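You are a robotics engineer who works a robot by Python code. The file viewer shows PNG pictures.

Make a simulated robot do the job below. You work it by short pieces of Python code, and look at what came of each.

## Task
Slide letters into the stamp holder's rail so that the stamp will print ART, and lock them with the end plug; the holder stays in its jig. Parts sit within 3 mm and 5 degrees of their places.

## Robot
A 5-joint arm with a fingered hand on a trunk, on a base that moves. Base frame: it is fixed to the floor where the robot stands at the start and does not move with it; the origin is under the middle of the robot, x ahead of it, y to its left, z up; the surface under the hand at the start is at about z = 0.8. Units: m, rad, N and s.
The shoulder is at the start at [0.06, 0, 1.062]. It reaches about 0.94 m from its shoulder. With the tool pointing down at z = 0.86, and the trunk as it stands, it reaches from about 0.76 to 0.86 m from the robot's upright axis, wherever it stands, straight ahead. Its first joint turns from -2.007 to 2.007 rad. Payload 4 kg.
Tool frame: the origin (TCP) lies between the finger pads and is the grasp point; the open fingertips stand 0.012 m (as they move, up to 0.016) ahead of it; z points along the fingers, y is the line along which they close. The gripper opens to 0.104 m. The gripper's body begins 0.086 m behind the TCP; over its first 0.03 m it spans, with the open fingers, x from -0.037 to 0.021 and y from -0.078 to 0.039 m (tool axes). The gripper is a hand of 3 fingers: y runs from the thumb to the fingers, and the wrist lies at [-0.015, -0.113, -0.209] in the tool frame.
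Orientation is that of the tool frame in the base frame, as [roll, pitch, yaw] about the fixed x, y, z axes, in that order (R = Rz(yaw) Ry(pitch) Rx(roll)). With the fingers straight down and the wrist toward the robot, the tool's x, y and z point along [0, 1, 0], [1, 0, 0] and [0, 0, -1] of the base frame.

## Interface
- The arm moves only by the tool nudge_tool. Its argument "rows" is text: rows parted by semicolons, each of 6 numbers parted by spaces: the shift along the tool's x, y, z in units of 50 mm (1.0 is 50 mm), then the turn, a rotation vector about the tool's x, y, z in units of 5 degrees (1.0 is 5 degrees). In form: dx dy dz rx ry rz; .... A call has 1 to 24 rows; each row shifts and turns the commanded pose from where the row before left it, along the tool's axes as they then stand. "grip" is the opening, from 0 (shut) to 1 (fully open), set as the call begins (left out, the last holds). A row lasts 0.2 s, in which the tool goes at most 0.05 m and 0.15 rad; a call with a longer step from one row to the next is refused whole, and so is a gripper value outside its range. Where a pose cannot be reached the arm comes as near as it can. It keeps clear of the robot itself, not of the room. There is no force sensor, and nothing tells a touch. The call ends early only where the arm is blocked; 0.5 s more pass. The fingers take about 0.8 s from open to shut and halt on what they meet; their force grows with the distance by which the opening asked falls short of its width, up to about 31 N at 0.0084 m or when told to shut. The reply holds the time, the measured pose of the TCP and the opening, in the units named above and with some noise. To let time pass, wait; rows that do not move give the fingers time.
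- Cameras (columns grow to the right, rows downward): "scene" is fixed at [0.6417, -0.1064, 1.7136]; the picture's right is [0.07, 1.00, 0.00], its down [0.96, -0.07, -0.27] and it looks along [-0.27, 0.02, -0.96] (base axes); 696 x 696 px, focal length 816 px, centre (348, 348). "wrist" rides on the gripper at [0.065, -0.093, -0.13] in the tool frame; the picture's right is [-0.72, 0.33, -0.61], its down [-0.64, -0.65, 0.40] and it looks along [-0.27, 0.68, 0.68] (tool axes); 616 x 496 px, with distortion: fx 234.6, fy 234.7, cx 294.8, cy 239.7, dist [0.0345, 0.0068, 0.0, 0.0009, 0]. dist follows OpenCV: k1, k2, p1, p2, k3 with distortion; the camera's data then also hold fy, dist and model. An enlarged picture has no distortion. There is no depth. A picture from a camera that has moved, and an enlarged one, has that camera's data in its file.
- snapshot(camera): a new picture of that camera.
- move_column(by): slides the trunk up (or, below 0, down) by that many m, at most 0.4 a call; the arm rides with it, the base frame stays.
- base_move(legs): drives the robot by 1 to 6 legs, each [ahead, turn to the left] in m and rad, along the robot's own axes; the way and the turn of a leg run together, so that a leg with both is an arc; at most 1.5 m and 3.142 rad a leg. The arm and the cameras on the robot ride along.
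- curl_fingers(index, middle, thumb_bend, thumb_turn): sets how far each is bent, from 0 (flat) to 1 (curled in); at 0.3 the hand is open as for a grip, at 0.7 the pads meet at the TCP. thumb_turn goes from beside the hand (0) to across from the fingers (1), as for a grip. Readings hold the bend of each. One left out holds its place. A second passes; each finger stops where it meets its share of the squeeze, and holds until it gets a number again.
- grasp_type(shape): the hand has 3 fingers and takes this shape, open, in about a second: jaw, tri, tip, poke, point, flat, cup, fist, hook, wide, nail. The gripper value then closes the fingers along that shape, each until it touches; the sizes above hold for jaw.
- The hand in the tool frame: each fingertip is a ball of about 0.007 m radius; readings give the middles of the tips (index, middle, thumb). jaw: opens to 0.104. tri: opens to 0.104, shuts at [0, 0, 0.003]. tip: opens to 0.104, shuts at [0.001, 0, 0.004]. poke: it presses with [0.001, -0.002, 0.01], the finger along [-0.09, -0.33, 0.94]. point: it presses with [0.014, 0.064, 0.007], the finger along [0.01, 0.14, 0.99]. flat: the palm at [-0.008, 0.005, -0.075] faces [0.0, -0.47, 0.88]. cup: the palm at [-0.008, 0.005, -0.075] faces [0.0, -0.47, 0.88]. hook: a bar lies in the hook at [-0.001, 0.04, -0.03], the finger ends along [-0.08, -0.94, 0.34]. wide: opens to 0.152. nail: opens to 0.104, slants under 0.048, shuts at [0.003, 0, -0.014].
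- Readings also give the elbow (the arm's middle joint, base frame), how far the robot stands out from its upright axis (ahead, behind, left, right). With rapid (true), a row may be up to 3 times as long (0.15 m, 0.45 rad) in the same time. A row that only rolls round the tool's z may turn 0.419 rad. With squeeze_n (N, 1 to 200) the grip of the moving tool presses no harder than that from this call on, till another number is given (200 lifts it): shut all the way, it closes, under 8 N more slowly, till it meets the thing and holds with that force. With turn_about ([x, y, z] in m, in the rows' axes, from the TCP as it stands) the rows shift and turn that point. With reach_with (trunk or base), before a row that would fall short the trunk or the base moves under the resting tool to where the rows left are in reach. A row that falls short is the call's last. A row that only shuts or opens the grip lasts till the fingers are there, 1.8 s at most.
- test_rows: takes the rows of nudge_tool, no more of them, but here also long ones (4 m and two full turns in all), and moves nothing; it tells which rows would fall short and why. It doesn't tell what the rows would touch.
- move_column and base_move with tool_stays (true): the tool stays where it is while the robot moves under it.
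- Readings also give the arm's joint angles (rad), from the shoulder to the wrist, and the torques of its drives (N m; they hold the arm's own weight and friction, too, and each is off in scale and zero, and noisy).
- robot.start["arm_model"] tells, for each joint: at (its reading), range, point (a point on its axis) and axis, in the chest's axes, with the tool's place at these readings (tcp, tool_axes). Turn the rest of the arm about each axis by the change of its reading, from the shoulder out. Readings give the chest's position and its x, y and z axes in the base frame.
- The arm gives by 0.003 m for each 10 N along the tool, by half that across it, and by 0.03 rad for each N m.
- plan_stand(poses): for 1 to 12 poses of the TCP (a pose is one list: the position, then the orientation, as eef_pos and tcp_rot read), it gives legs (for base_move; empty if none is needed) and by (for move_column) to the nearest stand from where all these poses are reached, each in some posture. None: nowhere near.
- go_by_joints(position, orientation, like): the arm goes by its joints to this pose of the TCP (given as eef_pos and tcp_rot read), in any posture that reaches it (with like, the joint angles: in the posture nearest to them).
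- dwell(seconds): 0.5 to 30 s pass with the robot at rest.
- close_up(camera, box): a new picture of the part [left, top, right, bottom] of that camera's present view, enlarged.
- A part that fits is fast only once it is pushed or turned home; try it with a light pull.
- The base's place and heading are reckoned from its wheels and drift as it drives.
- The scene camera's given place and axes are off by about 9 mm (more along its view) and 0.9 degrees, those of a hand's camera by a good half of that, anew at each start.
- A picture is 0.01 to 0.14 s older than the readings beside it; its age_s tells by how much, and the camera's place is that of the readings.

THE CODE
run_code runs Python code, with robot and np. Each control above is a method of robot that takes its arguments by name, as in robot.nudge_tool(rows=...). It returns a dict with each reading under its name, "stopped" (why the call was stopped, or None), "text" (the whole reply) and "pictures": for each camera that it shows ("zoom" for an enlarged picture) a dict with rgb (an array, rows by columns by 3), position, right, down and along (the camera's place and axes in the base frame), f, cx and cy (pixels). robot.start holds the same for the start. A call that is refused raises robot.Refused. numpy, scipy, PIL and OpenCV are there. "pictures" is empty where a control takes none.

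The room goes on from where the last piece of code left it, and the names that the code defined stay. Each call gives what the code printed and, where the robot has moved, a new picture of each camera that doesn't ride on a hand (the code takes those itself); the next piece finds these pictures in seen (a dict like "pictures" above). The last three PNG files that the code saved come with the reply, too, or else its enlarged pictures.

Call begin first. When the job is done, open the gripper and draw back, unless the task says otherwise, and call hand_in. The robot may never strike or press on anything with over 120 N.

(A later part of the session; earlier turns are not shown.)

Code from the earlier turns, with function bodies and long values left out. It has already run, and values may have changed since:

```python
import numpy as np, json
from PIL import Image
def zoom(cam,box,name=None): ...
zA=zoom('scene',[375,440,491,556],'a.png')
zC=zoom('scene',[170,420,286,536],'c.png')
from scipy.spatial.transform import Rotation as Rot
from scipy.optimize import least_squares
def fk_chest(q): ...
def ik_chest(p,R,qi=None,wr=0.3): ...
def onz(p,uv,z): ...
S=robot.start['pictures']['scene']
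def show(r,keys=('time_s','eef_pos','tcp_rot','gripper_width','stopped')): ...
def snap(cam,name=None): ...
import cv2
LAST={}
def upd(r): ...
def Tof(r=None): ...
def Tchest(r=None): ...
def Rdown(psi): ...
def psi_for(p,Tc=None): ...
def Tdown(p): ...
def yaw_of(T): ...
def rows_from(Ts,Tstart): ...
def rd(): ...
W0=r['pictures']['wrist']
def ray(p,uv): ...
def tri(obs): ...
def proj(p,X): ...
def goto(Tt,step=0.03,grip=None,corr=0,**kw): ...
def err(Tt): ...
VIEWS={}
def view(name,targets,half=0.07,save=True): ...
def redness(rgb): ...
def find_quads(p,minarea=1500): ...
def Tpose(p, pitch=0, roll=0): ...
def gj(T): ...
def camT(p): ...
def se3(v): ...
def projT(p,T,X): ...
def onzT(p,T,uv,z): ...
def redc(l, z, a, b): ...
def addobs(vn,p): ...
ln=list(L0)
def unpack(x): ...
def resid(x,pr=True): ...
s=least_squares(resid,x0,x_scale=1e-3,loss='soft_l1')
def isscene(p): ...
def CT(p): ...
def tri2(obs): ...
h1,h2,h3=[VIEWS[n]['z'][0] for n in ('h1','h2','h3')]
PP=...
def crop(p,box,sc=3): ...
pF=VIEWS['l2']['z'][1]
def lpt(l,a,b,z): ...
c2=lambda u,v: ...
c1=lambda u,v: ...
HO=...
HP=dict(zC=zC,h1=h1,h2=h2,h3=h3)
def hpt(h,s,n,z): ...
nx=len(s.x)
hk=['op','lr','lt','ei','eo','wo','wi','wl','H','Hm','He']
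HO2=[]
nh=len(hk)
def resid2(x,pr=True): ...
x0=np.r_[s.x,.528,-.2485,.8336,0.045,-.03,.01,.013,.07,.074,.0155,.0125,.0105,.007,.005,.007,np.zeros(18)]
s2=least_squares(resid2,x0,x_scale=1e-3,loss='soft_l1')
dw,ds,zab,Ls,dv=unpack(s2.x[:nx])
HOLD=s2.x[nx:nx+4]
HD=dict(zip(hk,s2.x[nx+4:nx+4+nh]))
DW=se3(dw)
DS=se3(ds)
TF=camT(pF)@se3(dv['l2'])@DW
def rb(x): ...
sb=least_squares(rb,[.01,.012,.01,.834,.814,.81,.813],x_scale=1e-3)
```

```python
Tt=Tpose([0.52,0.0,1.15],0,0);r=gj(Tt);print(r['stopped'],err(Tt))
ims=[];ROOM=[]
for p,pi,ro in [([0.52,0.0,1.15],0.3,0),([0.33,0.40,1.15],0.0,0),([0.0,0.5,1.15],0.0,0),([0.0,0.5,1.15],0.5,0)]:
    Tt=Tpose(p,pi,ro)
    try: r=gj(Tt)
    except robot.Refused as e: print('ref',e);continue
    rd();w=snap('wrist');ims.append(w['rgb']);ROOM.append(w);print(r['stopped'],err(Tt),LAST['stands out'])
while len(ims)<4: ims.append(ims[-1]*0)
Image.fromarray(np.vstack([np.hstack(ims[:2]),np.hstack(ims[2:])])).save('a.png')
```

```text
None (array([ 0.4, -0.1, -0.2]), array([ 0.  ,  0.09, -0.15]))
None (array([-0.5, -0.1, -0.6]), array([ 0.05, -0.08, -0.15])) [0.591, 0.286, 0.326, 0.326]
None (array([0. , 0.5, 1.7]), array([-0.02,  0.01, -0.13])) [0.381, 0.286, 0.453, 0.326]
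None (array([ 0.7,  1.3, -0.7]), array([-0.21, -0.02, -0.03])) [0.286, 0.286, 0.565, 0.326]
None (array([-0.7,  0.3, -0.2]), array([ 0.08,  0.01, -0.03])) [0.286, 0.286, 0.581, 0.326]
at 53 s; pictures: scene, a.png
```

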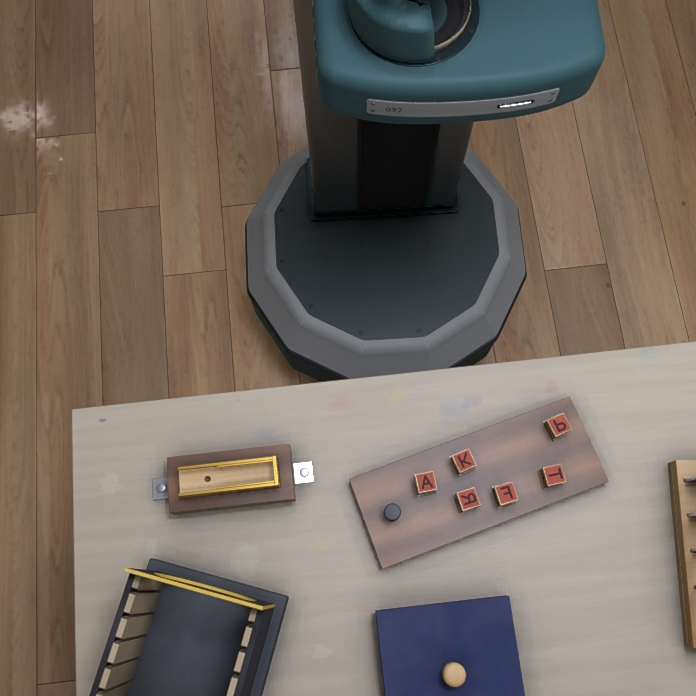

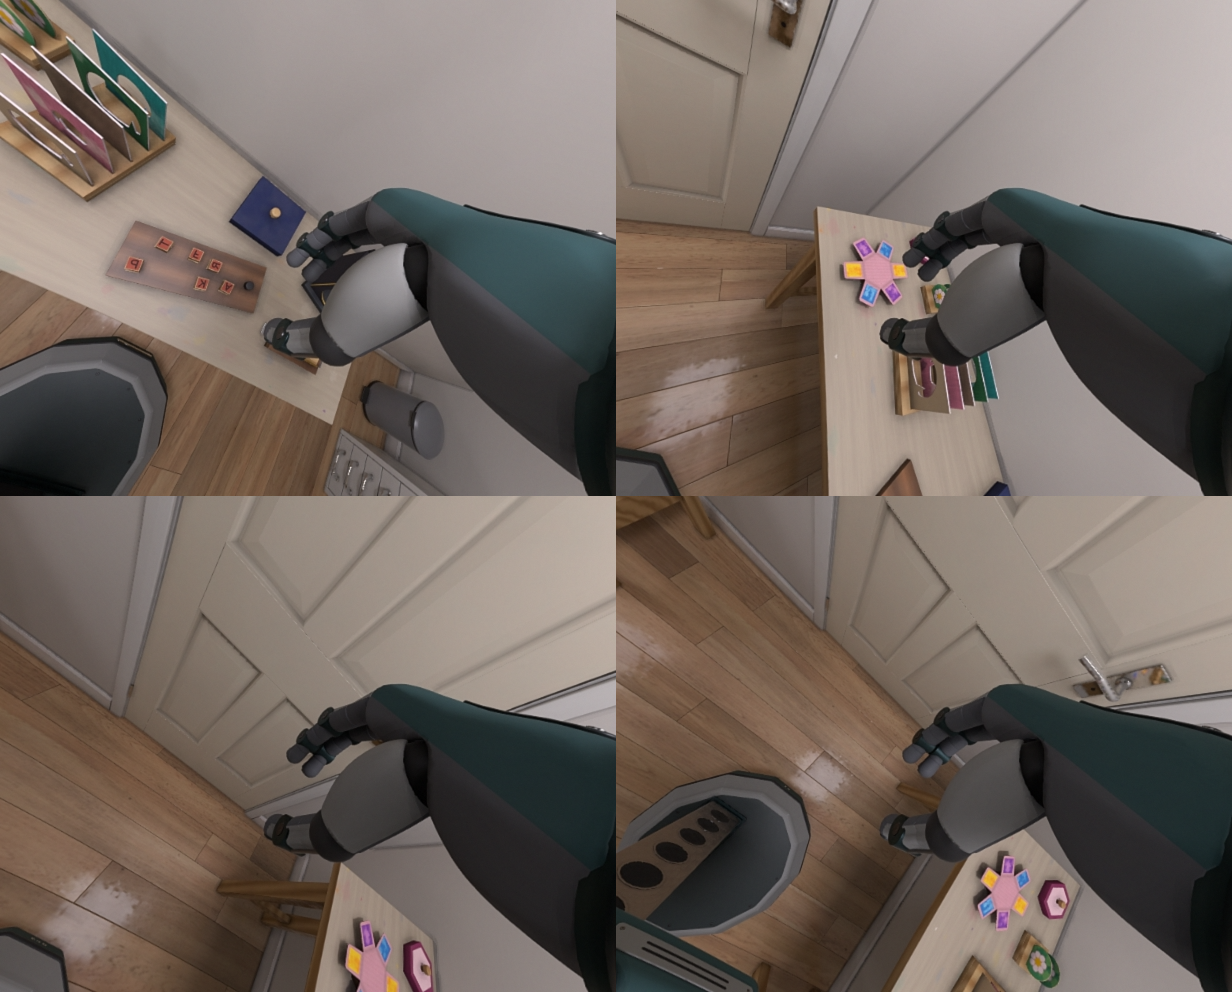

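```python
ims=[]
for p,pi,ro in [([0.52,0.0,1.15],0.0,0),([0.3,-0.42,1.15],0.3,0),([0.0,-0.5,1.15],0.2,0)]:
    Tt=Tpose(p,pi,ro)
    try: r=gj(Tt)
    except robot.Refused as e: print('ref',e);continue
    rd();w=snap('wrist');ims.append(w['rgb']);ROOM.append(w);print(r['stopped'],err(Tt),LAST['stands out'])
gj(Tpose([0.45,-0.2,1.1]))
Image.fromarray(np.hstack(ims[1:])).save('a.png')
print('leg L',onz(ROOM[2],(220,886-496),0),onz(ROOM[1],(767-616,305),0),'door',onz(ROOM[2],(125,715-496),0),onz(ROOM[2],(245,815-496),0))
print('table L',onz(ROOM[1],(816-616,207),0.8))
print('cab',onz(W0,(328,448),0),onz(ROOM[0],(325,490),0),'bin',onz(ROOM[0],(365,400),0))
print('rack',tri([(ROOM[0],(94,32)),(ROOM[1],(990-616,357))]))
```

```text
None (array([-0.2,  0.8,  1.5]), array([-0.22,  0.21,  0.1 ])) [0.583, 0.286, 0.326, 0.326]
None (array([ 0.6, -1.6, -0.9]), array([-0.02, -0.01,  0.06])) [0.349, 0.286, 0.326, 0.491]
None (array([-0.7, -0.4, -0.3]), array([ 0.25, -0.1 ,  0.26])) [0.286, 0.286, 0.326, 0.568]
leg L [0.4301 0.6337 0.    ] [0.4287 0.6329 0.    ] door [-0.4622  0.9627  0.    ] [0.3423 0.9678 0.    ]
table L [0.3796 0.6866 0.8   ]
cab [ 0.0932 -1.2551  0.    ] [ 0.1055 -1.2498  0.    ] bin [ 0.5811 -1.345   0.    ]
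rack (array([0.6829, 0.3192, 0.9606]), [0.009, 0.009])
at 65 s; pictures: scene, a.png
```

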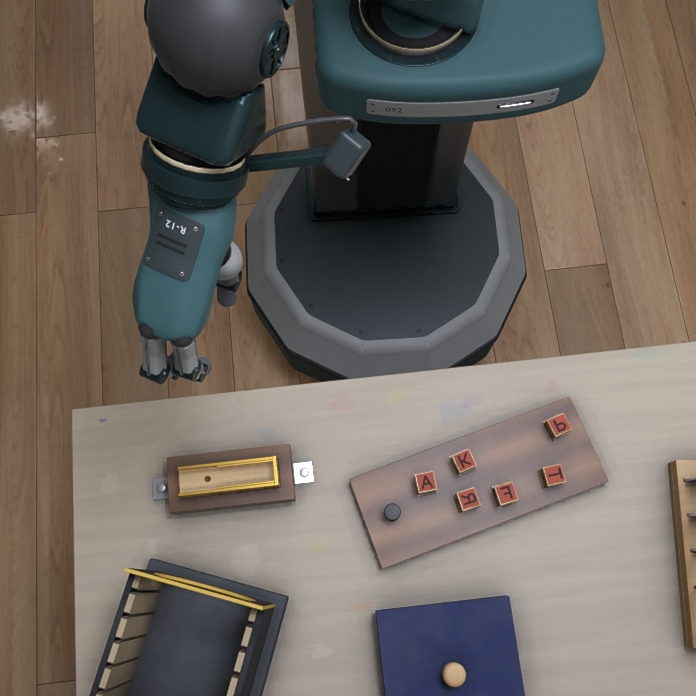

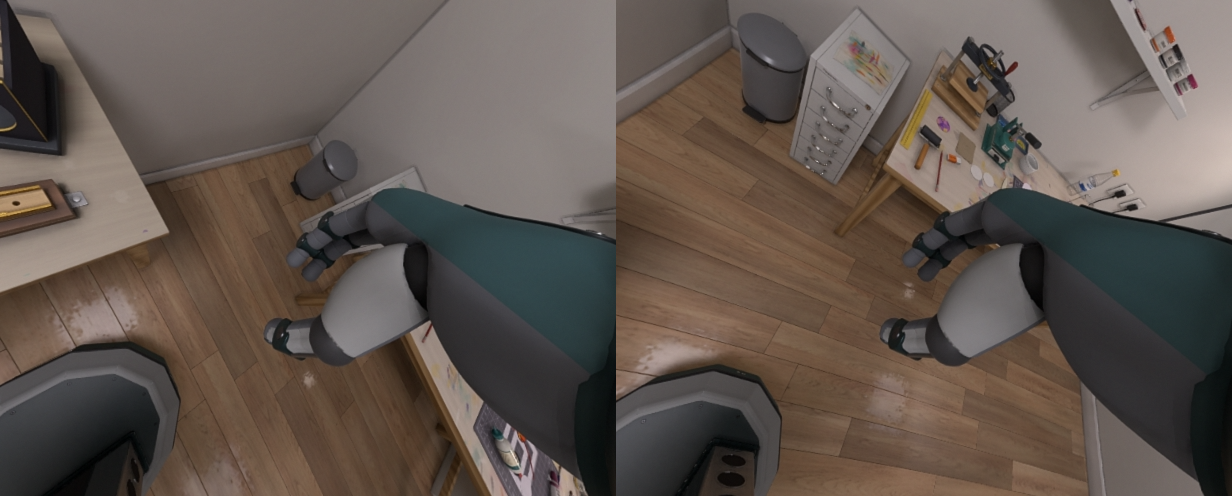

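```python
print('leg2',onz(ROOM[-1],(838-616,233),0),onz(ROOM[-2],(297,298),0),'leg3',onz(ROOM[-2],(435,490),0),'leg own',onz(ROOM[-2],(140,266),0))
print('table2 edge',onz(ROOM[-1],(885-616,167),0.75),onz(ROOM[-2],(405,335),0.75),onz(ROOM[-2],(490,494),0.75))
for sh in ('tri','tip'):
    r=robot.grasp_type(shape=sh)
    for g in (0.4,0.3,0.25,0.19,0.12):
        r=robot.nudge_tool(rows='0 0 0 0 0 0',grip=g);r=rd()
        print(sh,g,r['gripper_width'],r['bend'],r['fingertips'])
# plug size
pl=VIEWS['p1']['z'][0];pl2=VIEWS['l1']['z'][0]
print(tri2([(zA,(104,431)),(pl,(399,248)),(pl2,(385,237))]))
Image.fromarray(np.hstack([crop(pl,(270,160,490,360),3),crop(pl2,(250,160,470,360),3),crop(zA,(0,340,220,540),3)])).save('a.png')
```

```text
leg2 [-0.0465 -0.992   0.    ] [-0.0387 -0.9933  0.    ] leg3 [-1.6539 -1.366   0.    ] leg own [ 0.4827 -0.3282  0.    ]
table2 edge [ 0.0057 -0.9338  0.75  ] [-0.1207 -0.9277  0.75  ] [-0.7082 -0.9775  0.75  ]
tri 0.4 0.041 [0.55, 0.54, 0.55, 1.0] [[0.0077, 0.027, 0.0039], [-0.0088, 0.0268, 0.0037], [0.0009, -0.0285, 0.0026]]
tri 0.3 0.0322 [0.58, 0.58, 0.57, 1.0] [[0.0078, 0.0231, 0.0033], [-0.009, 0.023, 0.0027], [-0.0006, -0.0232, 0.0032]]
tri 0.25 0.0249 [0.6, 0.6, 0.6, 1.0] [[0.0091, 0.0198, 0.0043], [-0.0087, 0.0194, 0.0043], [-0.0003, -0.0216, 0.0033]]
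tri 0.19 0.021 [0.63, 0.63, 0.62, 1.0] [[0.0088, 0.017, 0.0041], [-0.0089, 0.0171, 0.0043], [0.0, -0.0179, 0.0024]]
tri 0.12 0.0134 [0.66, 0.65, 0.65, 1.0] [[0.0083, 0.0134, 0.0043], [-0.0092, 0.014, 0.0041], [0.0005, -0.0124, 0.0035]]
tip 0.4 0.0403 [0.53, 0.93, 0.54, 1.0] [[-0.0003, 0.0278, 0.0044], [-0.0094, -0.0039, -0.0465], [0.0, -0.0295, 0.0027]]
tip 0.3 0.0279 [0.58, 0.93, 0.59, 1.0] [[-0.0005, 0.0216, 0.0041], [-0.0094, -0.0039, -0.0465], [0.0003, -0.0233, 0.0026]]
tip 0.25 0.0253 [0.59, 0.93, 0.61, 1.0] [[0.0001, 0.0219, 0.0036], [-0.0094, -0.0039, -0.0465], [-0.0004, -0.0204, 0.0031]]
tip 0.19 0.0185 [0.62, 0.93, 0.63, 1.0] [[0.0002, 0.017, 0.0045], [-0.0084, -0.0045, -0.0481], [0.0001, -0.018, 0.0024]]
tip 0.12 0.0103 [0.65, 0.93, 0.66, 1.0] [[0.0003, 0.0135, 0.0042], [-0.0084, -0.0045, -0.0481], [0.0003, -0.0144, 0.0029]]
(array([ 0.574 , -0.0571,  0.8286]), [0.28, 0.77, 0.57])
at 83 s; pictures: scene, a.png
```

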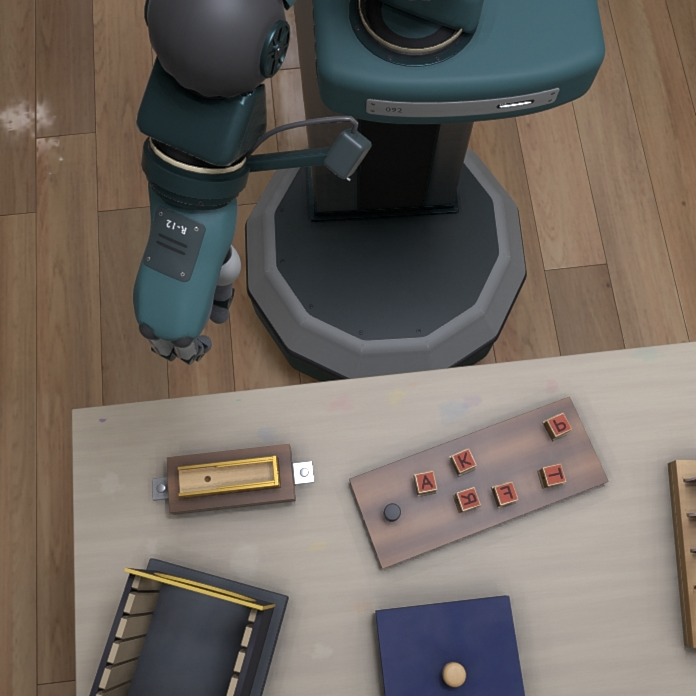

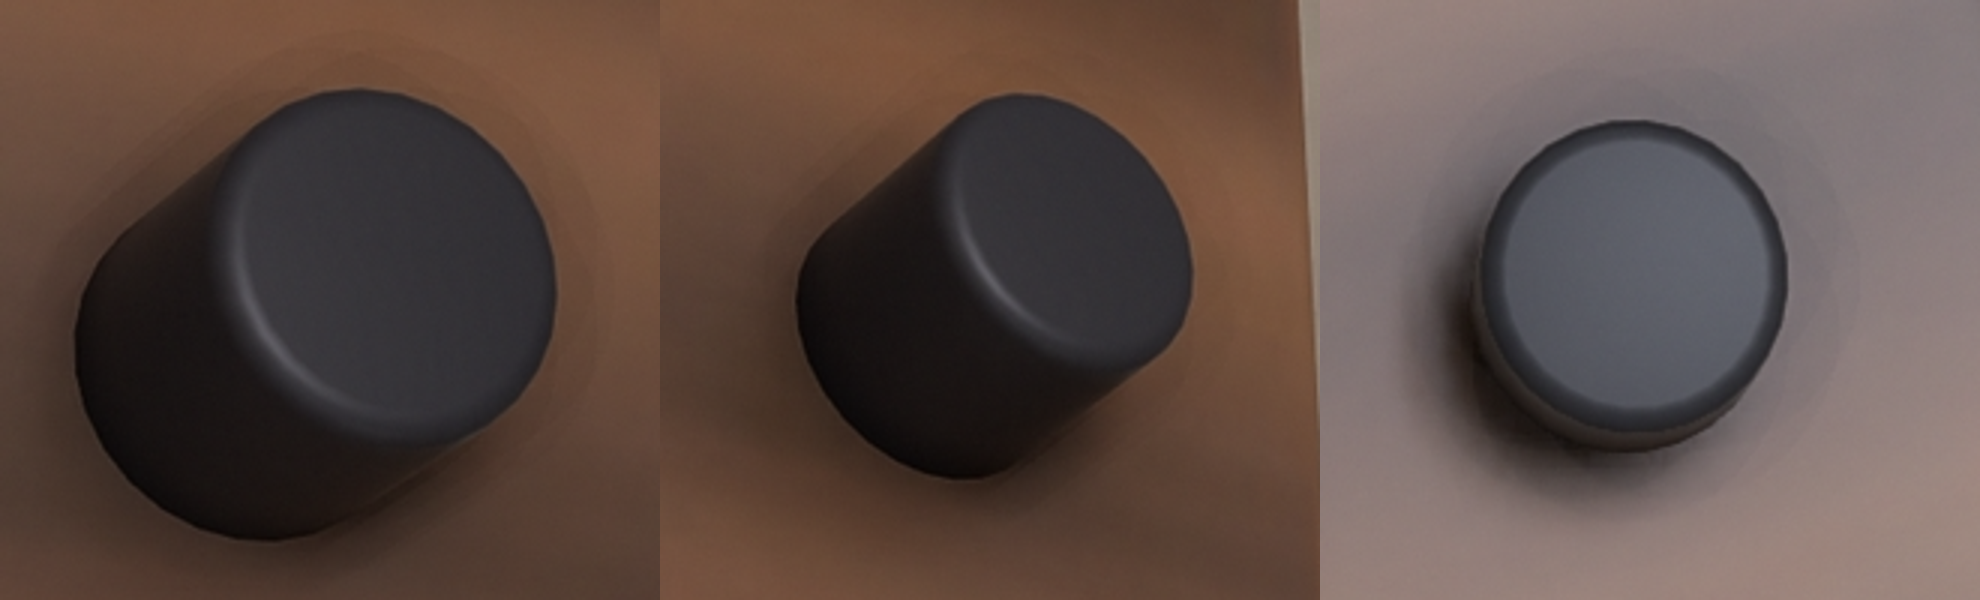

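```python
AXR=np.array([0,0.6018,0.7986]);AXR/=np.linalg.norm(AXR)
def wrap(a): return (a+np.pi)%(2*np.pi)-np.pi
def params_of(T):
    a=T[:3,:3]@AXR;Tc=Tchest();s=(Tc@np.array([0.06,0,0,1]))[:2]
    wr=T[:3,3]+T[:3,:3]@np.array([-0.0151,-0.1135,-0.2092]);psi=np.arctan2(wr[1]-s[1],wr[0]-s[0])
    h=a[0]*np.cos(psi)+a[1]*np.sin(psi)
    pitch=np.arctan2(AXR[1],AXR[2])-np.arctan2(h,-a[2])
    M=(Rdown(psi)@Rot.from_euler('x',pitch).as_matrix()).T@T[:3,:3]
    return np.r_[T[:3,3],pitch,Rot.from_matrix(M).as_rotvec()@AXR]
def TP(v): return Tpose(v[:3],v[3],v[4])
def gparams(p,yaw,flip=False):
    def f(x):
        T=Tpose(p,x[0],x[1]);return [T[2,1],wrap(yaw_of(T)-yaw)]
    x0=[0,0] if not flip else [2*np.arctan2(AXR[1],AXR[2]),np.sign(flip)*3.0]
    return np.r_[p,least_squares(f,x0).x]
def mv(vt,step=0.03,astep=0.1,grip=None,v0=None,**kw):
    vt=np.array(vt,float);v0=params_of(Tof()) if v0 is None else v0
    n=max(1,int(np.ceil(np.linalg.norm(vt[:3]-v0[:3])/step)),int(np.ceil((abs(vt[3]-v0[3])+abs(vt[4]-v0[4])+abs(wrap(psi_for(vt[:3])-psi_for(v0[:3]))))/astep)))
    Ts=[TP(v0+(vt-v0)*s) for s in np.linspace(0,1,n+1)]
    if grip is not None: kw['grip']=grip
    for i in range(0,n,24):
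        r=upd(robot.nudge_tool(rows=rows_from(Ts[i+1:i+25],Ts[i]),**kw))
        if r['stopped']: print('STOPPED',r['stopped']);break
    return r
def perr(vt):
    e=params_of(Tof())-vt;return np.round(np.r_[e[:3]*1000,np.degrees(e[3:])],2)
def settle(vt,tol=0.35,atol=0.25,n=5,gain=0.8,verbose=False):
    for i in range(n):
        rd();e=perr(vt)
        if verbose: print('  e',e)
        if np.abs(e[:3]).max()<tol and np.abs(e[3:]).max()<atol: return e
        v0=params_of(Tof());mv(v0+(vt-v0)*gain,v0=v0)
    rd();return perr(vt)
print(params_of(Tpose([0.5,0.1,0.9],0.2,-0.4)),params_of(Tof()))
for n,uv,z in [('board',(349,479),.814),('board',(383,568),.814),('board',(569,397),.814),('edge',(170,398),.8),('edge',(690,343),.8),('plate',(313,461),.803),('jig',(290,444),.826),('jig',(295,499),.826)]: print(n,onzT(S,CT(S),uv,z))
robot.grasp_type(shape='tri')
vt=gparams([Ls['T'][0],Ls['T'][1],0.87],Ls['T'][2]-np.pi/2);print(vt)
gj(TP(np.r_[vt[:2],0.95,vt[3:]]));mv(vt,grip=0.36);print(settle(vt,verbose=True))
v=view('gT',[[*Ls['T'][:2],0.835]],half=0.03);Image.fromarray(v['z'][0]['rgb']).save('a.png');print(LAST['fingertips'])
```

```text
[ 0.5  0.1  0.9  0.2 -0.4] [ 0.4507 -0.1986  1.1002  0.0006  0.0071]
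board [ 0.5352 -0.0999  0.814 ]
board [ 0.6297 -0.0702  0.814 ]
board [0.4607 0.148  0.814 ]
edge [ 0.4303 -0.2953  0.8   ]
edge [0.4039 0.298  0.8   ]
plate [ 0.5118 -0.138   0.803 ]
jig [ 0.4954 -0.1608  0.826 ]
jig [ 0.5541 -0.158   0.826 ]
[ 0.5468  0.1159  0.87   -0.0009  0.0607]
  e [ 1.19  0.23  0.7  -0.26  0.09]
  e [ 1.19  0.33  0.8  -0.26  0.1 ]
  e [-1.21  0.63  0.1  -0.26  0.13]
  e [ 1.29 -0.27 -0.3   0.39 -0.15]
  e [-0.81 -0.47 -0.1  -0.02 -0.23]
[ 1.09  0.03 -1.   -0.02 -0.22]
[[0.0076, 0.026, 0.0038], [-0.0087, 0.0254, 0.0043], [-0.0004, -0.0269, 0.0027]]
at 93 s; pictures: scene, a.png
```

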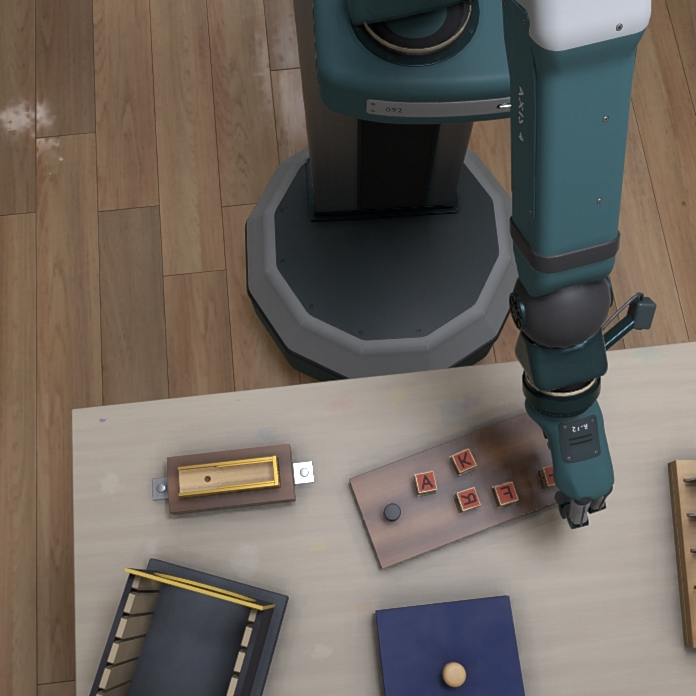

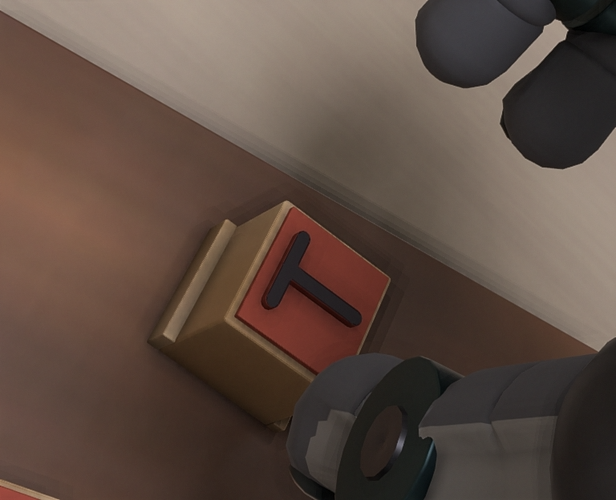

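```python
def zoomat(X,h=42,name=None,T=None):
    # enlarged wrist picture round the point X (odometry frame)
    Tc=(Tof() if T is None else T)@TCAM;c=projT(WP,Tc,X)[0]
    c=np.clip(c,[h*1.242,h],[616-h*1.242,496-h])
    return zoom('wrist',[int(round(v)) for v in (c[0]-h*1.242,c[1]-h,c[0]+h*1.242,c[1]+h)],name)
WP={k:x for k,x in v['full'].items() if k!='rgb'};TCN=np.linalg.inv(v['T'])@camT(v['full']);TCAM=TCN@DW
print(TCN)
def fitletter(p,l0,z=None,T=None,free_z=False):
    T=CT(p) if T is None else T;z=zab[0] if z is None else z;best=None
    for Q in find_quads(p):
        X=np.array([onzT(p,T,q,z) for q in Q]);c=X.mean(0);d=np.linalg.norm(c[:2]-l0[:2])
        if best is None or d<best[0]: best=(d,Q,X,c)
    if best is None or best[0]>0.025: return None
    d,Q,X,c=best;M=redc(l0,z,.018,.018);M-=M.mean(0);Q=np.roll(Q,min(range(4),key=lambda s:np.linalg.norm(np.roll(X-c,s,0)-M)),0)
    s=least_squares(lambda x:(projT(p,T,redc(x[:3],x[3] if free_z else z,.01796,.01796))-Q).ravel(),np.r_[c[:2],l0[2],z][:4 if free_z else 3],x_scale=1e-3)
    return s.x,np.sqrt(np.mean(s.fun**2))
vt=gparams([0.535,0.07,0.88],psi_for([0.535,0.07]));mv(vt);rd();cmd=params_of(Tof());c0=cmd.copy()
for d in [1]*8+[-1]*10+[1]*4:
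    n=cmd.copy();n[0]+=0.0004*d;mv(n,v0=cmd);cmd=n;e1=perr(c0);rd()
    f=fitletter(zoomat([*Ls['T'][:2],0.835]),Ls['T'])
    print(round((cmd[0]-c0[0])*1000,1),e1[:3],perr(c0),np.round((f[0][:2]-Ls['T'][:2])*1000,2) if f else None)
```

```text
[[-0.7195 -0.6409 -0.2673  0.0653]
 [ 0.3263 -0.6519  0.6845 -0.0951]
 [-0.613   0.4053  0.6782 -0.13  ]
 [ 0.      0.      0.      1.    ]]
0.4 [0. 0. 0.] [0. 0. 0. 0. 0.] [ 0.68 -0.7 ]
0.8 [0. 0. 0.] [0. 0. 0. 0. 0.] [ 0.67 -0.71]
1.2 [ 0.1  1.1 -1.7] [ 0.1   1.1  -1.7   0.    0.14] [-1.33 -0.26]
1.6 [1.4 1.9 0.1] [ 1.4   2.   -0.1   0.    0.23] [-0.17  0.12]
2.0 [ 1.4  2.  -0.1] [ 2.5   1.7  -0.2   0.    0.18] [ 0.49 -1.12]
2.4 [ 2.   1.9 -0.2] [ 2.    1.8  -0.1   0.    0.19] [-0.92 -0.44]
2.8 [ 2.8  1.4 -0.4] [ 2.7   1.4  -0.4   0.    0.14] [-1.4  -0.25]
3.2 [ 2.7  1.4 -0.4] [ 2.7   1.4  -0.4   0.    0.14] [-1.38 -0.24]
2.8 [ 2.7  1.4 -0.4] [ 2.7   1.4  -0.4   0.    0.14] [-1.38 -0.24]
2.4 [ 2.7  1.4 -0.4] [ 2.7   1.4  -0.4   0.    0.14] [-1.39 -0.24]
2.0 [1.8 2.2 0. ] [1.9  2.1  0.   0.   0.23] [-1.51  0.83]
1.6 [ 0.8  0.9 -0.6] [ 0.9   1.   -0.6  -0.    0.11] [-1.28  0.12]
1.2 [ 0.7  2.1 -0.4] [ 0.7  2.2 -0.4  0.   0.2] [ 0.48 -0.24]
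0.8 [0.2 4.2 1. ] [ 0.4   4.2   0.8  -0.    0.47] [-0.68  2.19]
0.4 [-0.3  2.4 -0.7] [-0.4   2.4  -0.6  -0.    0.26] [-0.3  -0.04]
0.0 [-0.8  1.9  0.1] [-0.8   1.8   0.1   0.    0.24] [-1.2 -0.4]
-0.4 [-0.8  1.8  0.1] [-0.8   1.8   0.1   0.    0.24] [-1.21 -0.4 ]
-0.8 [-1.2  1.5 -0.4] [-1.2   1.5  -0.4   0.    0.14] [ 0.84 -1.04]
-0.4 [-1.2  1.5 -0.5] [-1.2   1.5  -0.5   0.    0.14] [ 0.85 -1.05]
0.0 [-1.5  1.8 -0.8] [-1.5   1.8  -0.8   0.    0.19] [-0.4   0.22]
0.4 [-1.5  1.8 -0.8] [-1.5   1.8  -0.7   0.    0.19] [-0.41  0.14]
0.8 [ 0.9  2.  -2. ] [ 0.8   2.   -2.    0.    0.18] [-0.91 -0.41]
at 115 s; pictures: scene, 225_zoom.png, 228_zoom.png, 231_zoom.png
```

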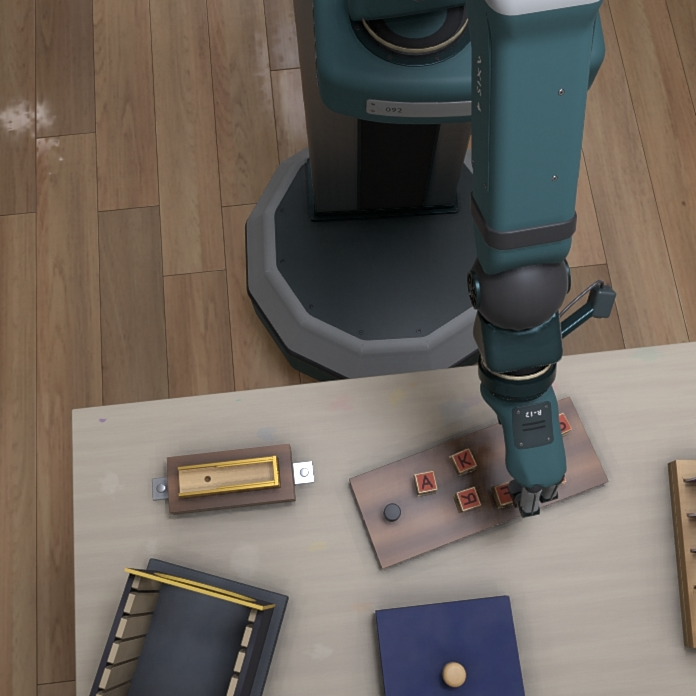

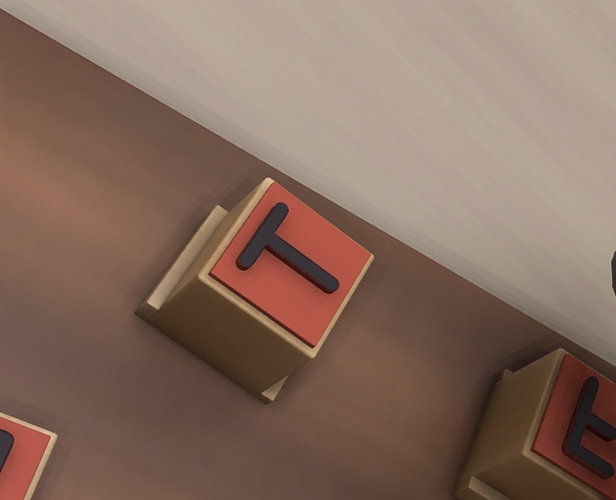

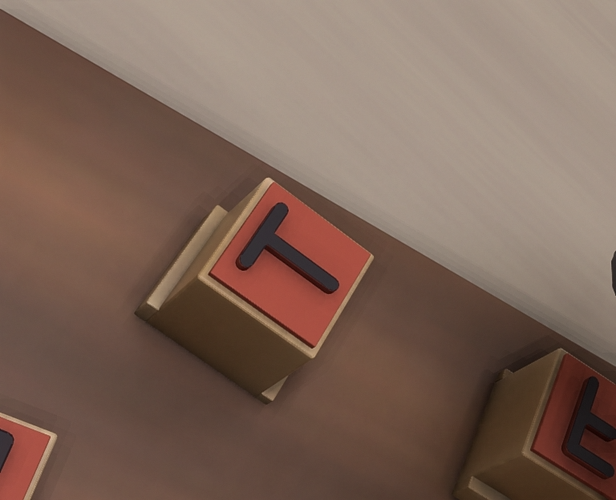

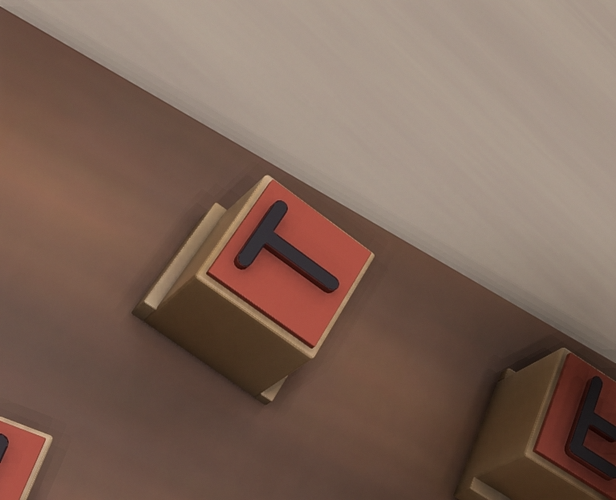

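```python
Tref=TP(cmd);c0=cmd.copy();f0=None
for ax,d in [(0,0)]+[(0,1)]*6+[(0,-1)]*6+[(1,1)]*5+[(1,-1)]*5+[(2,-1)]*4+[(2,1)]*4:
    n=cmd.copy();n[ax]+=0.0004*d;mv(n,v0=cmd);cmd=n
    p=zoomat([*Ls['T'][:2],0.835],T=Tref)
    f=fitletter(p,Ls['T'],T=Tref@TCAM,free_z=True)[0]
    if f0 is None: f0=f
    print(np.round((cmd[:3]-c0[:3])*1000,1),perr(c0)[:3],np.round(-(f-f0)[[0,1,3]]*1000,2),LAST['joint angles'])
Image.fromarray(p['rgb'][:50,:50]).save('a.png')
```

```text
[0. 0. 0.] [ 0.   2.  -1.9] [-0. -0. -0.] [-0.115, 0.337, 0.0, 2.246, 0.0, -0.084, 0.003]
[0.4 0.  0. ] [ 0.   2.  -1.9] [0.02 0.01 0.  ] [-0.115, 0.337, 0.0, 2.246, 0.0, -0.084, 0.003]
[0.8 0.  0. ] [ 0.   2.  -1.9] [ 0.01  0.   -0.01] [-0.115, 0.337, 0.0, 2.246, 0.0, -0.084, 0.003]
[1.2 0.  0. ] [ 1.4  1.9 -0.9] [ 1.08  0.07 -0.11] [-0.115, 0.339, 0.0, 2.243, 0.0, -0.082, 0.003]
[1.6 0.  0. ] [ 1.3  1.3 -1. ] [ 1.02 -0.81 -0.29] [-0.113, 0.339, 0.0, 2.244, 0.0, -0.084, 0.002]
[2. 0. 0.] [ 1.8  1.5 -0.9] [ 2.09 -0.73 -0.34] [-0.113, 0.342, 0.0, 2.241, 0.0, -0.082, 0.002]
[2.4 0.  0. ] [ 1.7  1.5 -0.9] [ 2.06 -0.74 -0.39] [-0.113, 0.342, 0.0, 2.241, 0.0, -0.082, 0.002]
[2. 0. 0.] [ 1.7  1.5 -0.9] [ 2.   -0.74 -0.37] [-0.113, 0.342, 0.0, 2.241, 0.0, -0.082, 0.002]
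[1.6 0.  0. ] [ 0.5  0.3 -0.8] [ 0.91 -0.55 -0.51] [-0.115, 0.34, 0.0, 2.244, 0.0, -0.084, 0.003]
[1.2 0.  0. ] [ 0.6  0.3 -0.8] [ 1.   -0.49 -0.49] [-0.115, 0.34, 0.0, 2.244, 0.0, -0.084, 0.003]
[0.8 0.  0. ] [ 0.6  0.4 -0.3] [ 0.99 -1.28  0.62] [-0.113, 0.337, 0.0, 2.244, 0.0, -0.082, 0.002]
[0.4 0.  0. ] [-0.1  1.5 -1.2] [ 0.23 -0.43  0.38] [-0.115, 0.337, 0.0, 2.246, 0.0, -0.082, 0.003]
[0. 0. 0.] [-1.8  2.3 -1.4] [-0.55 -0.5   0.1 ] [-0.115, 0.335, 0.0, 2.25, 0.0, -0.084, 0.003]
[0.  0.4 0. ] [-1.8  2.4 -1.4] [-0.55 -0.42  0.15] [-0.115, 0.335, 0.0, 2.248, 0.0, -0.084, 0.003]
[0.  0.8 0. ] [-1.8  2.4 -1.4] [-0.52 -0.41  0.17] [-0.115, 0.335, 0.0, 2.248, 0.0, -0.084, 0.003]
[0.  1.2 0. ] [-0.6  2.8 -1.1] [-0.49  0.34  0.62] [-0.117, 0.333, 0.0, 2.248, 0.0, -0.082, 0.005]
[0.  1.6 0. ] [-1.7  2.1 -0.7] [-0.58  1.31  0.44] [-0.119, 0.335, 0.0, 2.248, 0.0, -0.084, 0.005]
[0. 2. 0.] [-1.7  2.1 -0.7] [-0.51  1.41  0.44] [-0.119, 0.335, 0.0, 2.248, 0.0, -0.084, 0.007]
[0.  1.6 0. ] [-1.7  2.2 -0.7] [-0.51  1.42  0.41] [-0.119, 0.335, 0.0, 2.248, 0.0, -0.084, 0.007]
[0.  1.2 0. ] [-2.7  2.4 -1.5] [-1.57  0.64  0.3 ] [-0.117, 0.333, 0.0, 2.251, 0.0, -0.086, 0.005]
[0.  0.8 0. ] [-0.1  1.6 -0.4] [-0.61  0.58  0.28] [-0.117, 0.335, 0.0, 2.248, 0.0, -0.084, 0.005]
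[0.  0.4 0. ] [-0.6  2.1 -0.1] [-0.58 -0.27  0.21] [-0.115, 0.335, 0.0, 2.248, 0.0, -0.084, 0.003]
[0. 0. 0.] [ 0.1  1.2 -1. ] [ 0.47 -0.29 -0.01] [-0.115, 0.337, 0.0, 2.244, 0.0, -0.082, 0.003]
[ 0.   0.  -0.4] [ 0.   1.2 -1. ] [ 0.47 -0.29 -0.03] [-0.115, 0.337, 0.0, 2.244, 0.0, -0.084, 0.003]
[ 0.   0.  -0.8] [-0.7  2.1 -0.6] [-0.57 -0.15 -0.14] [-0.115, 0.335, 0.0, 2.248, 0.0, -0.086, 0.003]
[ 0.   0.  -1.2] [ 0.9  1.9 -1. ] [ 0.38 -0.93 -0.17] [-0.113, 0.337, 0.0, 2.246, 0.0, -0.084, 0.002]
[ 0.   0.  -1.6] [ 0.9  1.8 -1. ] [ 0.47 -1.04 -0.31] [-0.113, 0.337, 0.0, 2.246, 0.0, -0.084, 0.002]
[ 0.   0.  -1.2] [ 0.9  1.8 -1. ] [ 0.43 -1.05 -0.28] [-0.113, 0.337, 0.0, 2.246, 0.0, -0.084, 0.002]
[ 0.   0.  -0.8] [-0.5  1.4 -0.6] [-0.08  0.11 -0.42] [-0.115, 0.337, 0.0, 2.246, 0.0, -0.086, 0.003]
[ 0.   0.  -0.4] [-0.5  1.5 -0.5] [-0.07  0.18 -0.44] [-0.117, 0.337, 0.0, 2.246, 0.0, -0.086, 0.003]
[0. 0. 0.] [-0.4  2.8  0.3] [-0.08  0.31  0.55] [-0.117, 0.335, 0.0, 2.246, 0.0, -0.082, 0.005]
at 127 s; pictures: scene, a.png
```

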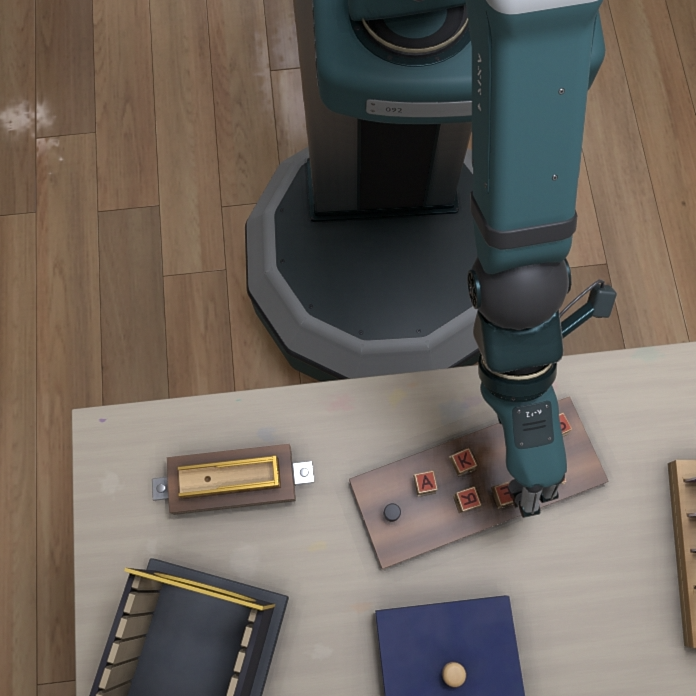

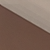

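```python
pz=VIEWS['gT']['z'][0]
def rayT(p,T,uv):
    d=T[:3,:3]@np.array([(uv[0]-p['cx'])/p['f'],(uv[1]-p['cy'])/p['f'],1]);return T[:3,3],d/np.linalg.norm(d)
o,d=rayT(pz,TCAM,(383,441))
for x in (0.007,0.009,0.011): print('thumb IP',o+d*(x-o[0])/d[0])
CMD=None
def GJ(v):
    global CMD
    r=gj(TP(v));CMD=np.array(v,float)
    if r['stopped']: print('STOPPED',r['stopped'])
    return r
def MV(v,**kw):
    global CMD
    r=mv(v,v0=CMD,**kw);CMD=np.array(v,float);return r
def DM(dx=0,dy=0,dz=0,dp=0,dr=0,**kw): return MV(CMD+np.array([dx,dy,dz,dp,dr]),**kw)
GJ(gparams([0.53,0.05,0.93],psi_for([0.53,0.05])))
r=robot.nudge_tool(rows='0 0 0 0 0 0',grip=0.3);rd()
p=zoom('wrist',[230,230,380,380]);im=p['rgb'].copy()
for t in LAST['fingertips']:
    c=projT(p,TCAM,t)[0];rr=p['f']*0.007/np.linalg.norm(np.array(t)-TCAM[:3,3]);cv2.circle(im,(int(c[0]),int(c[1])),int(rr),(0,255,0),1)
Image.fromarray(im).save('a.png');print(LAST['fingertips'],perr(CMD))
c=projT(S,CT(S),Tof()[:3,3])[0];zoom('scene',[int(c[0]-58),int(c[1]-85),int(c[0]+58),int(c[1]+31)],'b.png')
```

```text
thumb IP [ 0.007  -0.0366 -0.0137]
thumb IP [ 0.009  -0.0384 -0.0174]
thumb IP [ 0.011  -0.0401 -0.0211]
[[0.0084, 0.0232, 0.0034], [-0.0087, 0.023, 0.0044], [-0.0004, -0.0236, 0.0035]] [ 0.4  -0.3  -0.7   0.09  0.05]
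at 129 s; pictures: scene, a.png, b.png
```

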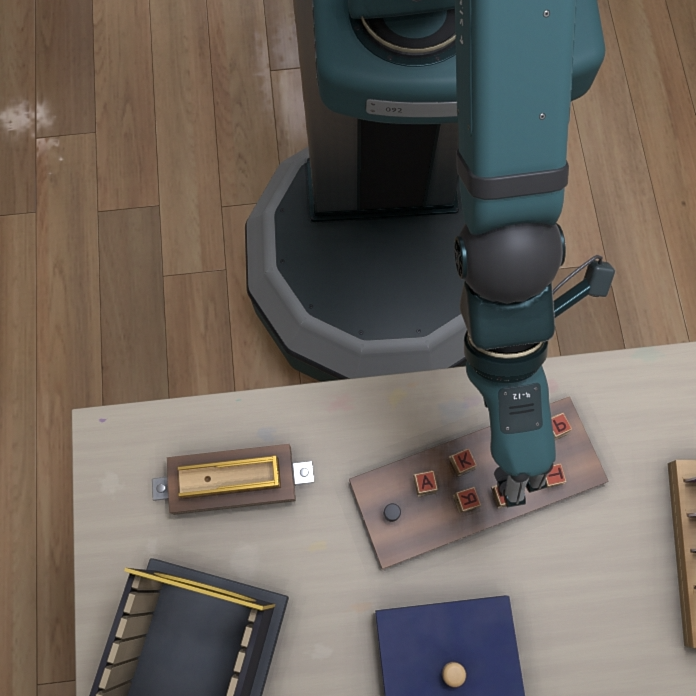

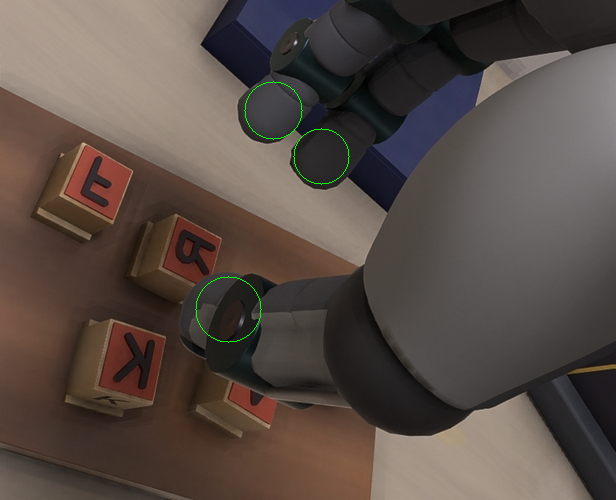

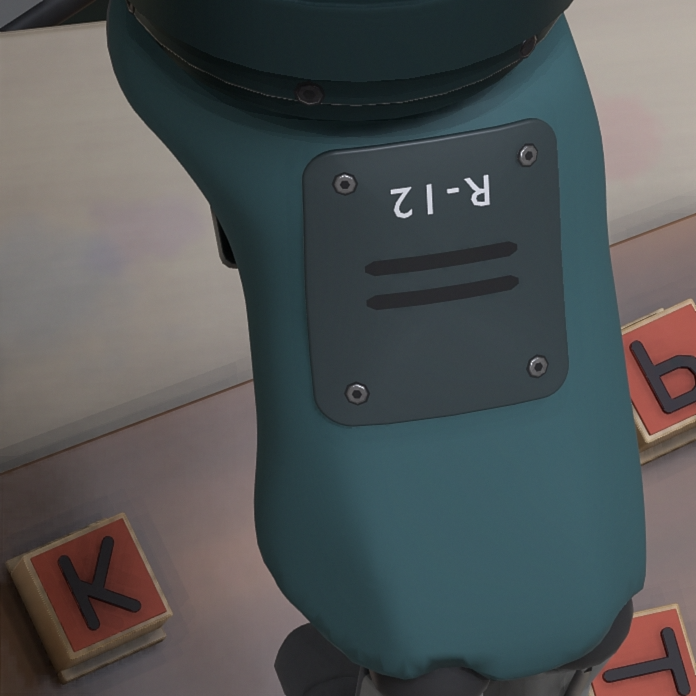

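```python
r=upd(robot.grasp_type(shape='poke'));rd();print(LAST['fingertips'],LAST['bend'],LAST['gripper_width'])
p=zoom('wrist',[220,170,420,370]);im=p['rgb'].copy()
for t in LAST['fingertips']:
    c=projT(p,TCAM,t)[0];rr=p['f']*0.007/np.linalg.norm(np.array(t)-TCAM[:3,3]);cv2.circle(im,(int(c[0]),int(c[1])),int(rr),(0,255,0),1)
t=np.array(LAST['fingertips'][0]);a=projT(p,TCAM,[t,t-0.05*np.array([-0.09,-0.33,0.94])]).astype(int);cv2.line(im,tuple(map(int,a[0])),tuple(map(int,a[1])),(0,255,0),1)
Image.fromarray(im).save('a.png')
```

```text
[[0.0015, -0.0004, 0.0029], [-0.0096, -0.004, -0.047], [0.0063, -0.0037, -0.041]] [0.71, 0.93, 1.0, 1.0] 0.0
at 131 s; pictures: scene, a.png
```

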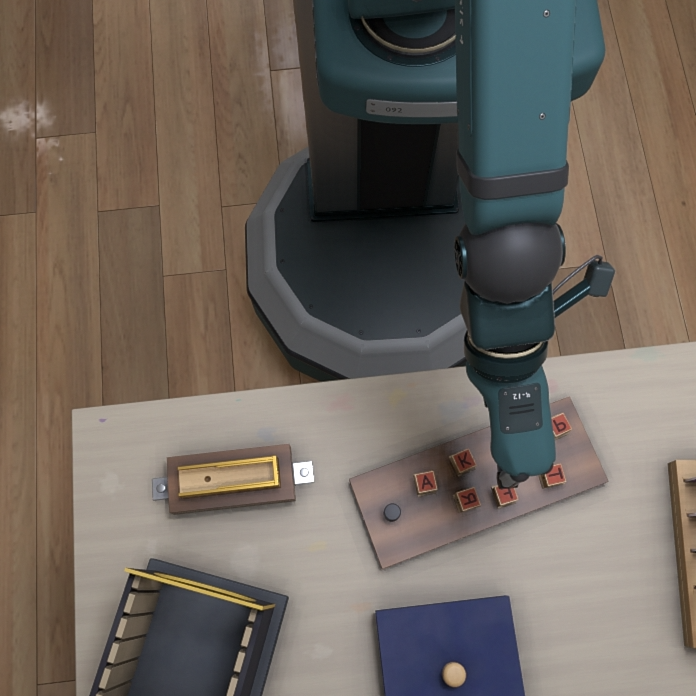

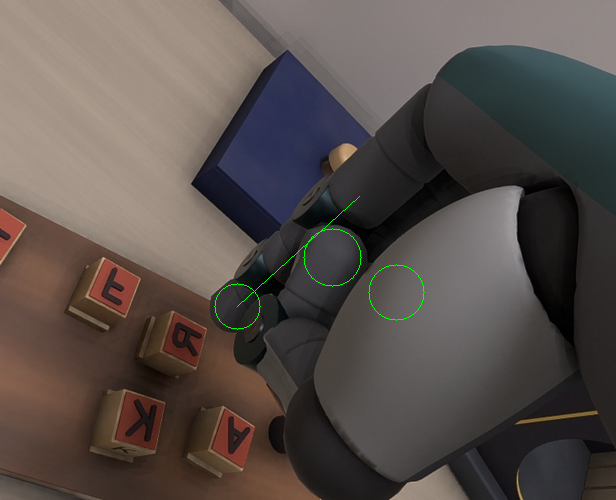

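```python
r=upd(robot.grasp_type(shape='point'));rd();rd();print(LAST['fingertips'],LAST['bend'],LAST['gripper_width'])
p=zoom('wrist',[220,170,420,370]);im=p['rgb'].copy()
for t in LAST['fingertips']:
    c=projT(p,TCAM,t)[0];rr=p['f']*0.007/np.linalg.norm(np.array(t)-TCAM[:3,3]);cv2.circle(im,(int(c[0]),int(c[1])),int(rr),(0,255,0),1)
t=np.array(LAST['fingertips'][0]);a=projT(p,TCAM,[t,t-0.05*np.array([0.01,0.14,0.99])]).astype(int);cv2.line(im,tuple(map(int,a[0])),tuple(map(int,a[1])),(0,255,0),1)
Image.fromarray(im).save('a.png')
```

```text
[[0.013, 0.0596, 0.0029], [-0.0094, -0.0076, -0.0573], [0.0192, 0.0313, -0.0257]] [0.29, 1.0, 0.99, 0.87] 0.0
at 134 s; pictures: scene, a.png
```

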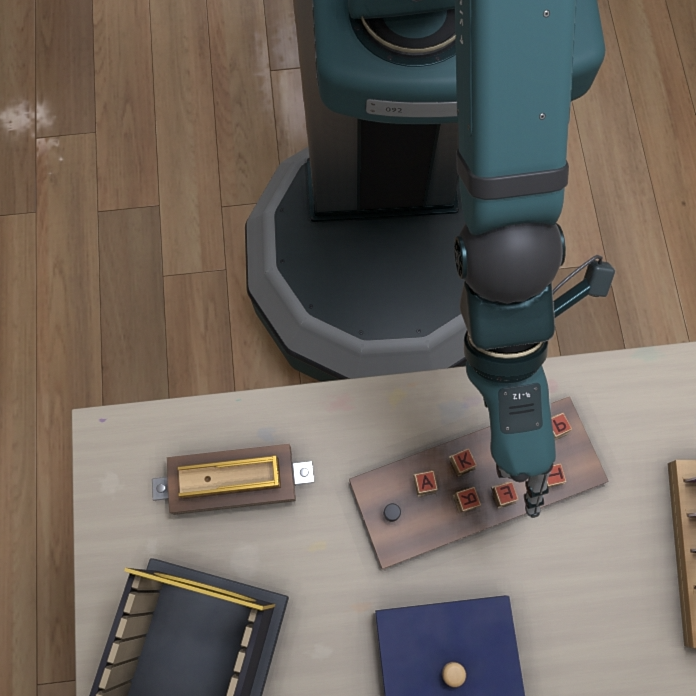

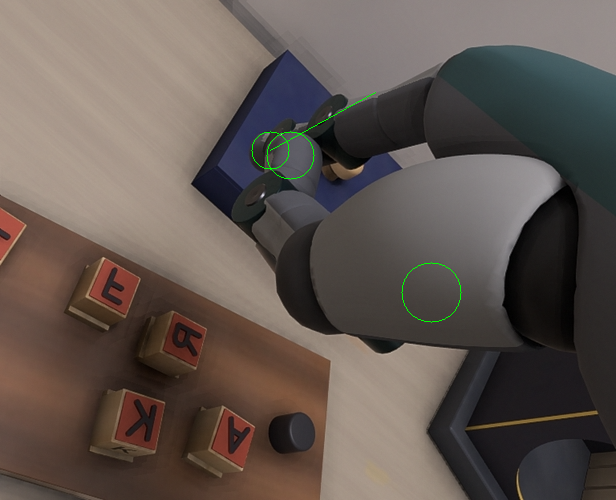

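```python
def drawtips(p,im=None):
    im=p['rgb'].copy() if im is None else im
    for t in LAST['fingertips']:
        c=projT(p,TCAM,t)[0];rr=p['f']*0.007/np.linalg.norm(np.array(t)-TCAM[:3,3]);cv2.circle(im,(int(c[0]),int(c[1])),int(rr),(0,255,0),1)
    return im
DM(dz=0.03)
upd(robot.grasp_type(shape='tip'));rd()
ims=[]
for a in [dict(index=0.35,middle=0.93,thumb_bend=0.0,thumb_turn=1.0),dict(thumb_turn=0.5),dict(thumb_turn=0.0)]:
    upd(robot.curl_fingers(**a));rd();print(LAST['fingertips'],LAST['bend'])
    ims.append(drawtips(zoom('wrist',[150,170,450,470])))
Image.fromarray(np.hstack(ims)).save('a.png')
```

```text
[[0.006, 0.053, 0.0047], [-0.0102, -0.0126, -0.0449], [0.0021, -0.0773, -0.0068]] [0.35, 0.93, 0.02, 0.95]
[[0.006, 0.053, 0.0047], [-0.0102, -0.0126, -0.0449], [0.0717, -0.0699, -0.0277]] [0.35, 0.93, 0.1, 0.49]
[[0.006, 0.053, 0.0047], [-0.0102, -0.0126, -0.0449], [0.1055, -0.0484, -0.0803]] [0.35, 0.93, 0.08, 0.08]
at 141 s; pictures: scene, a.png
```

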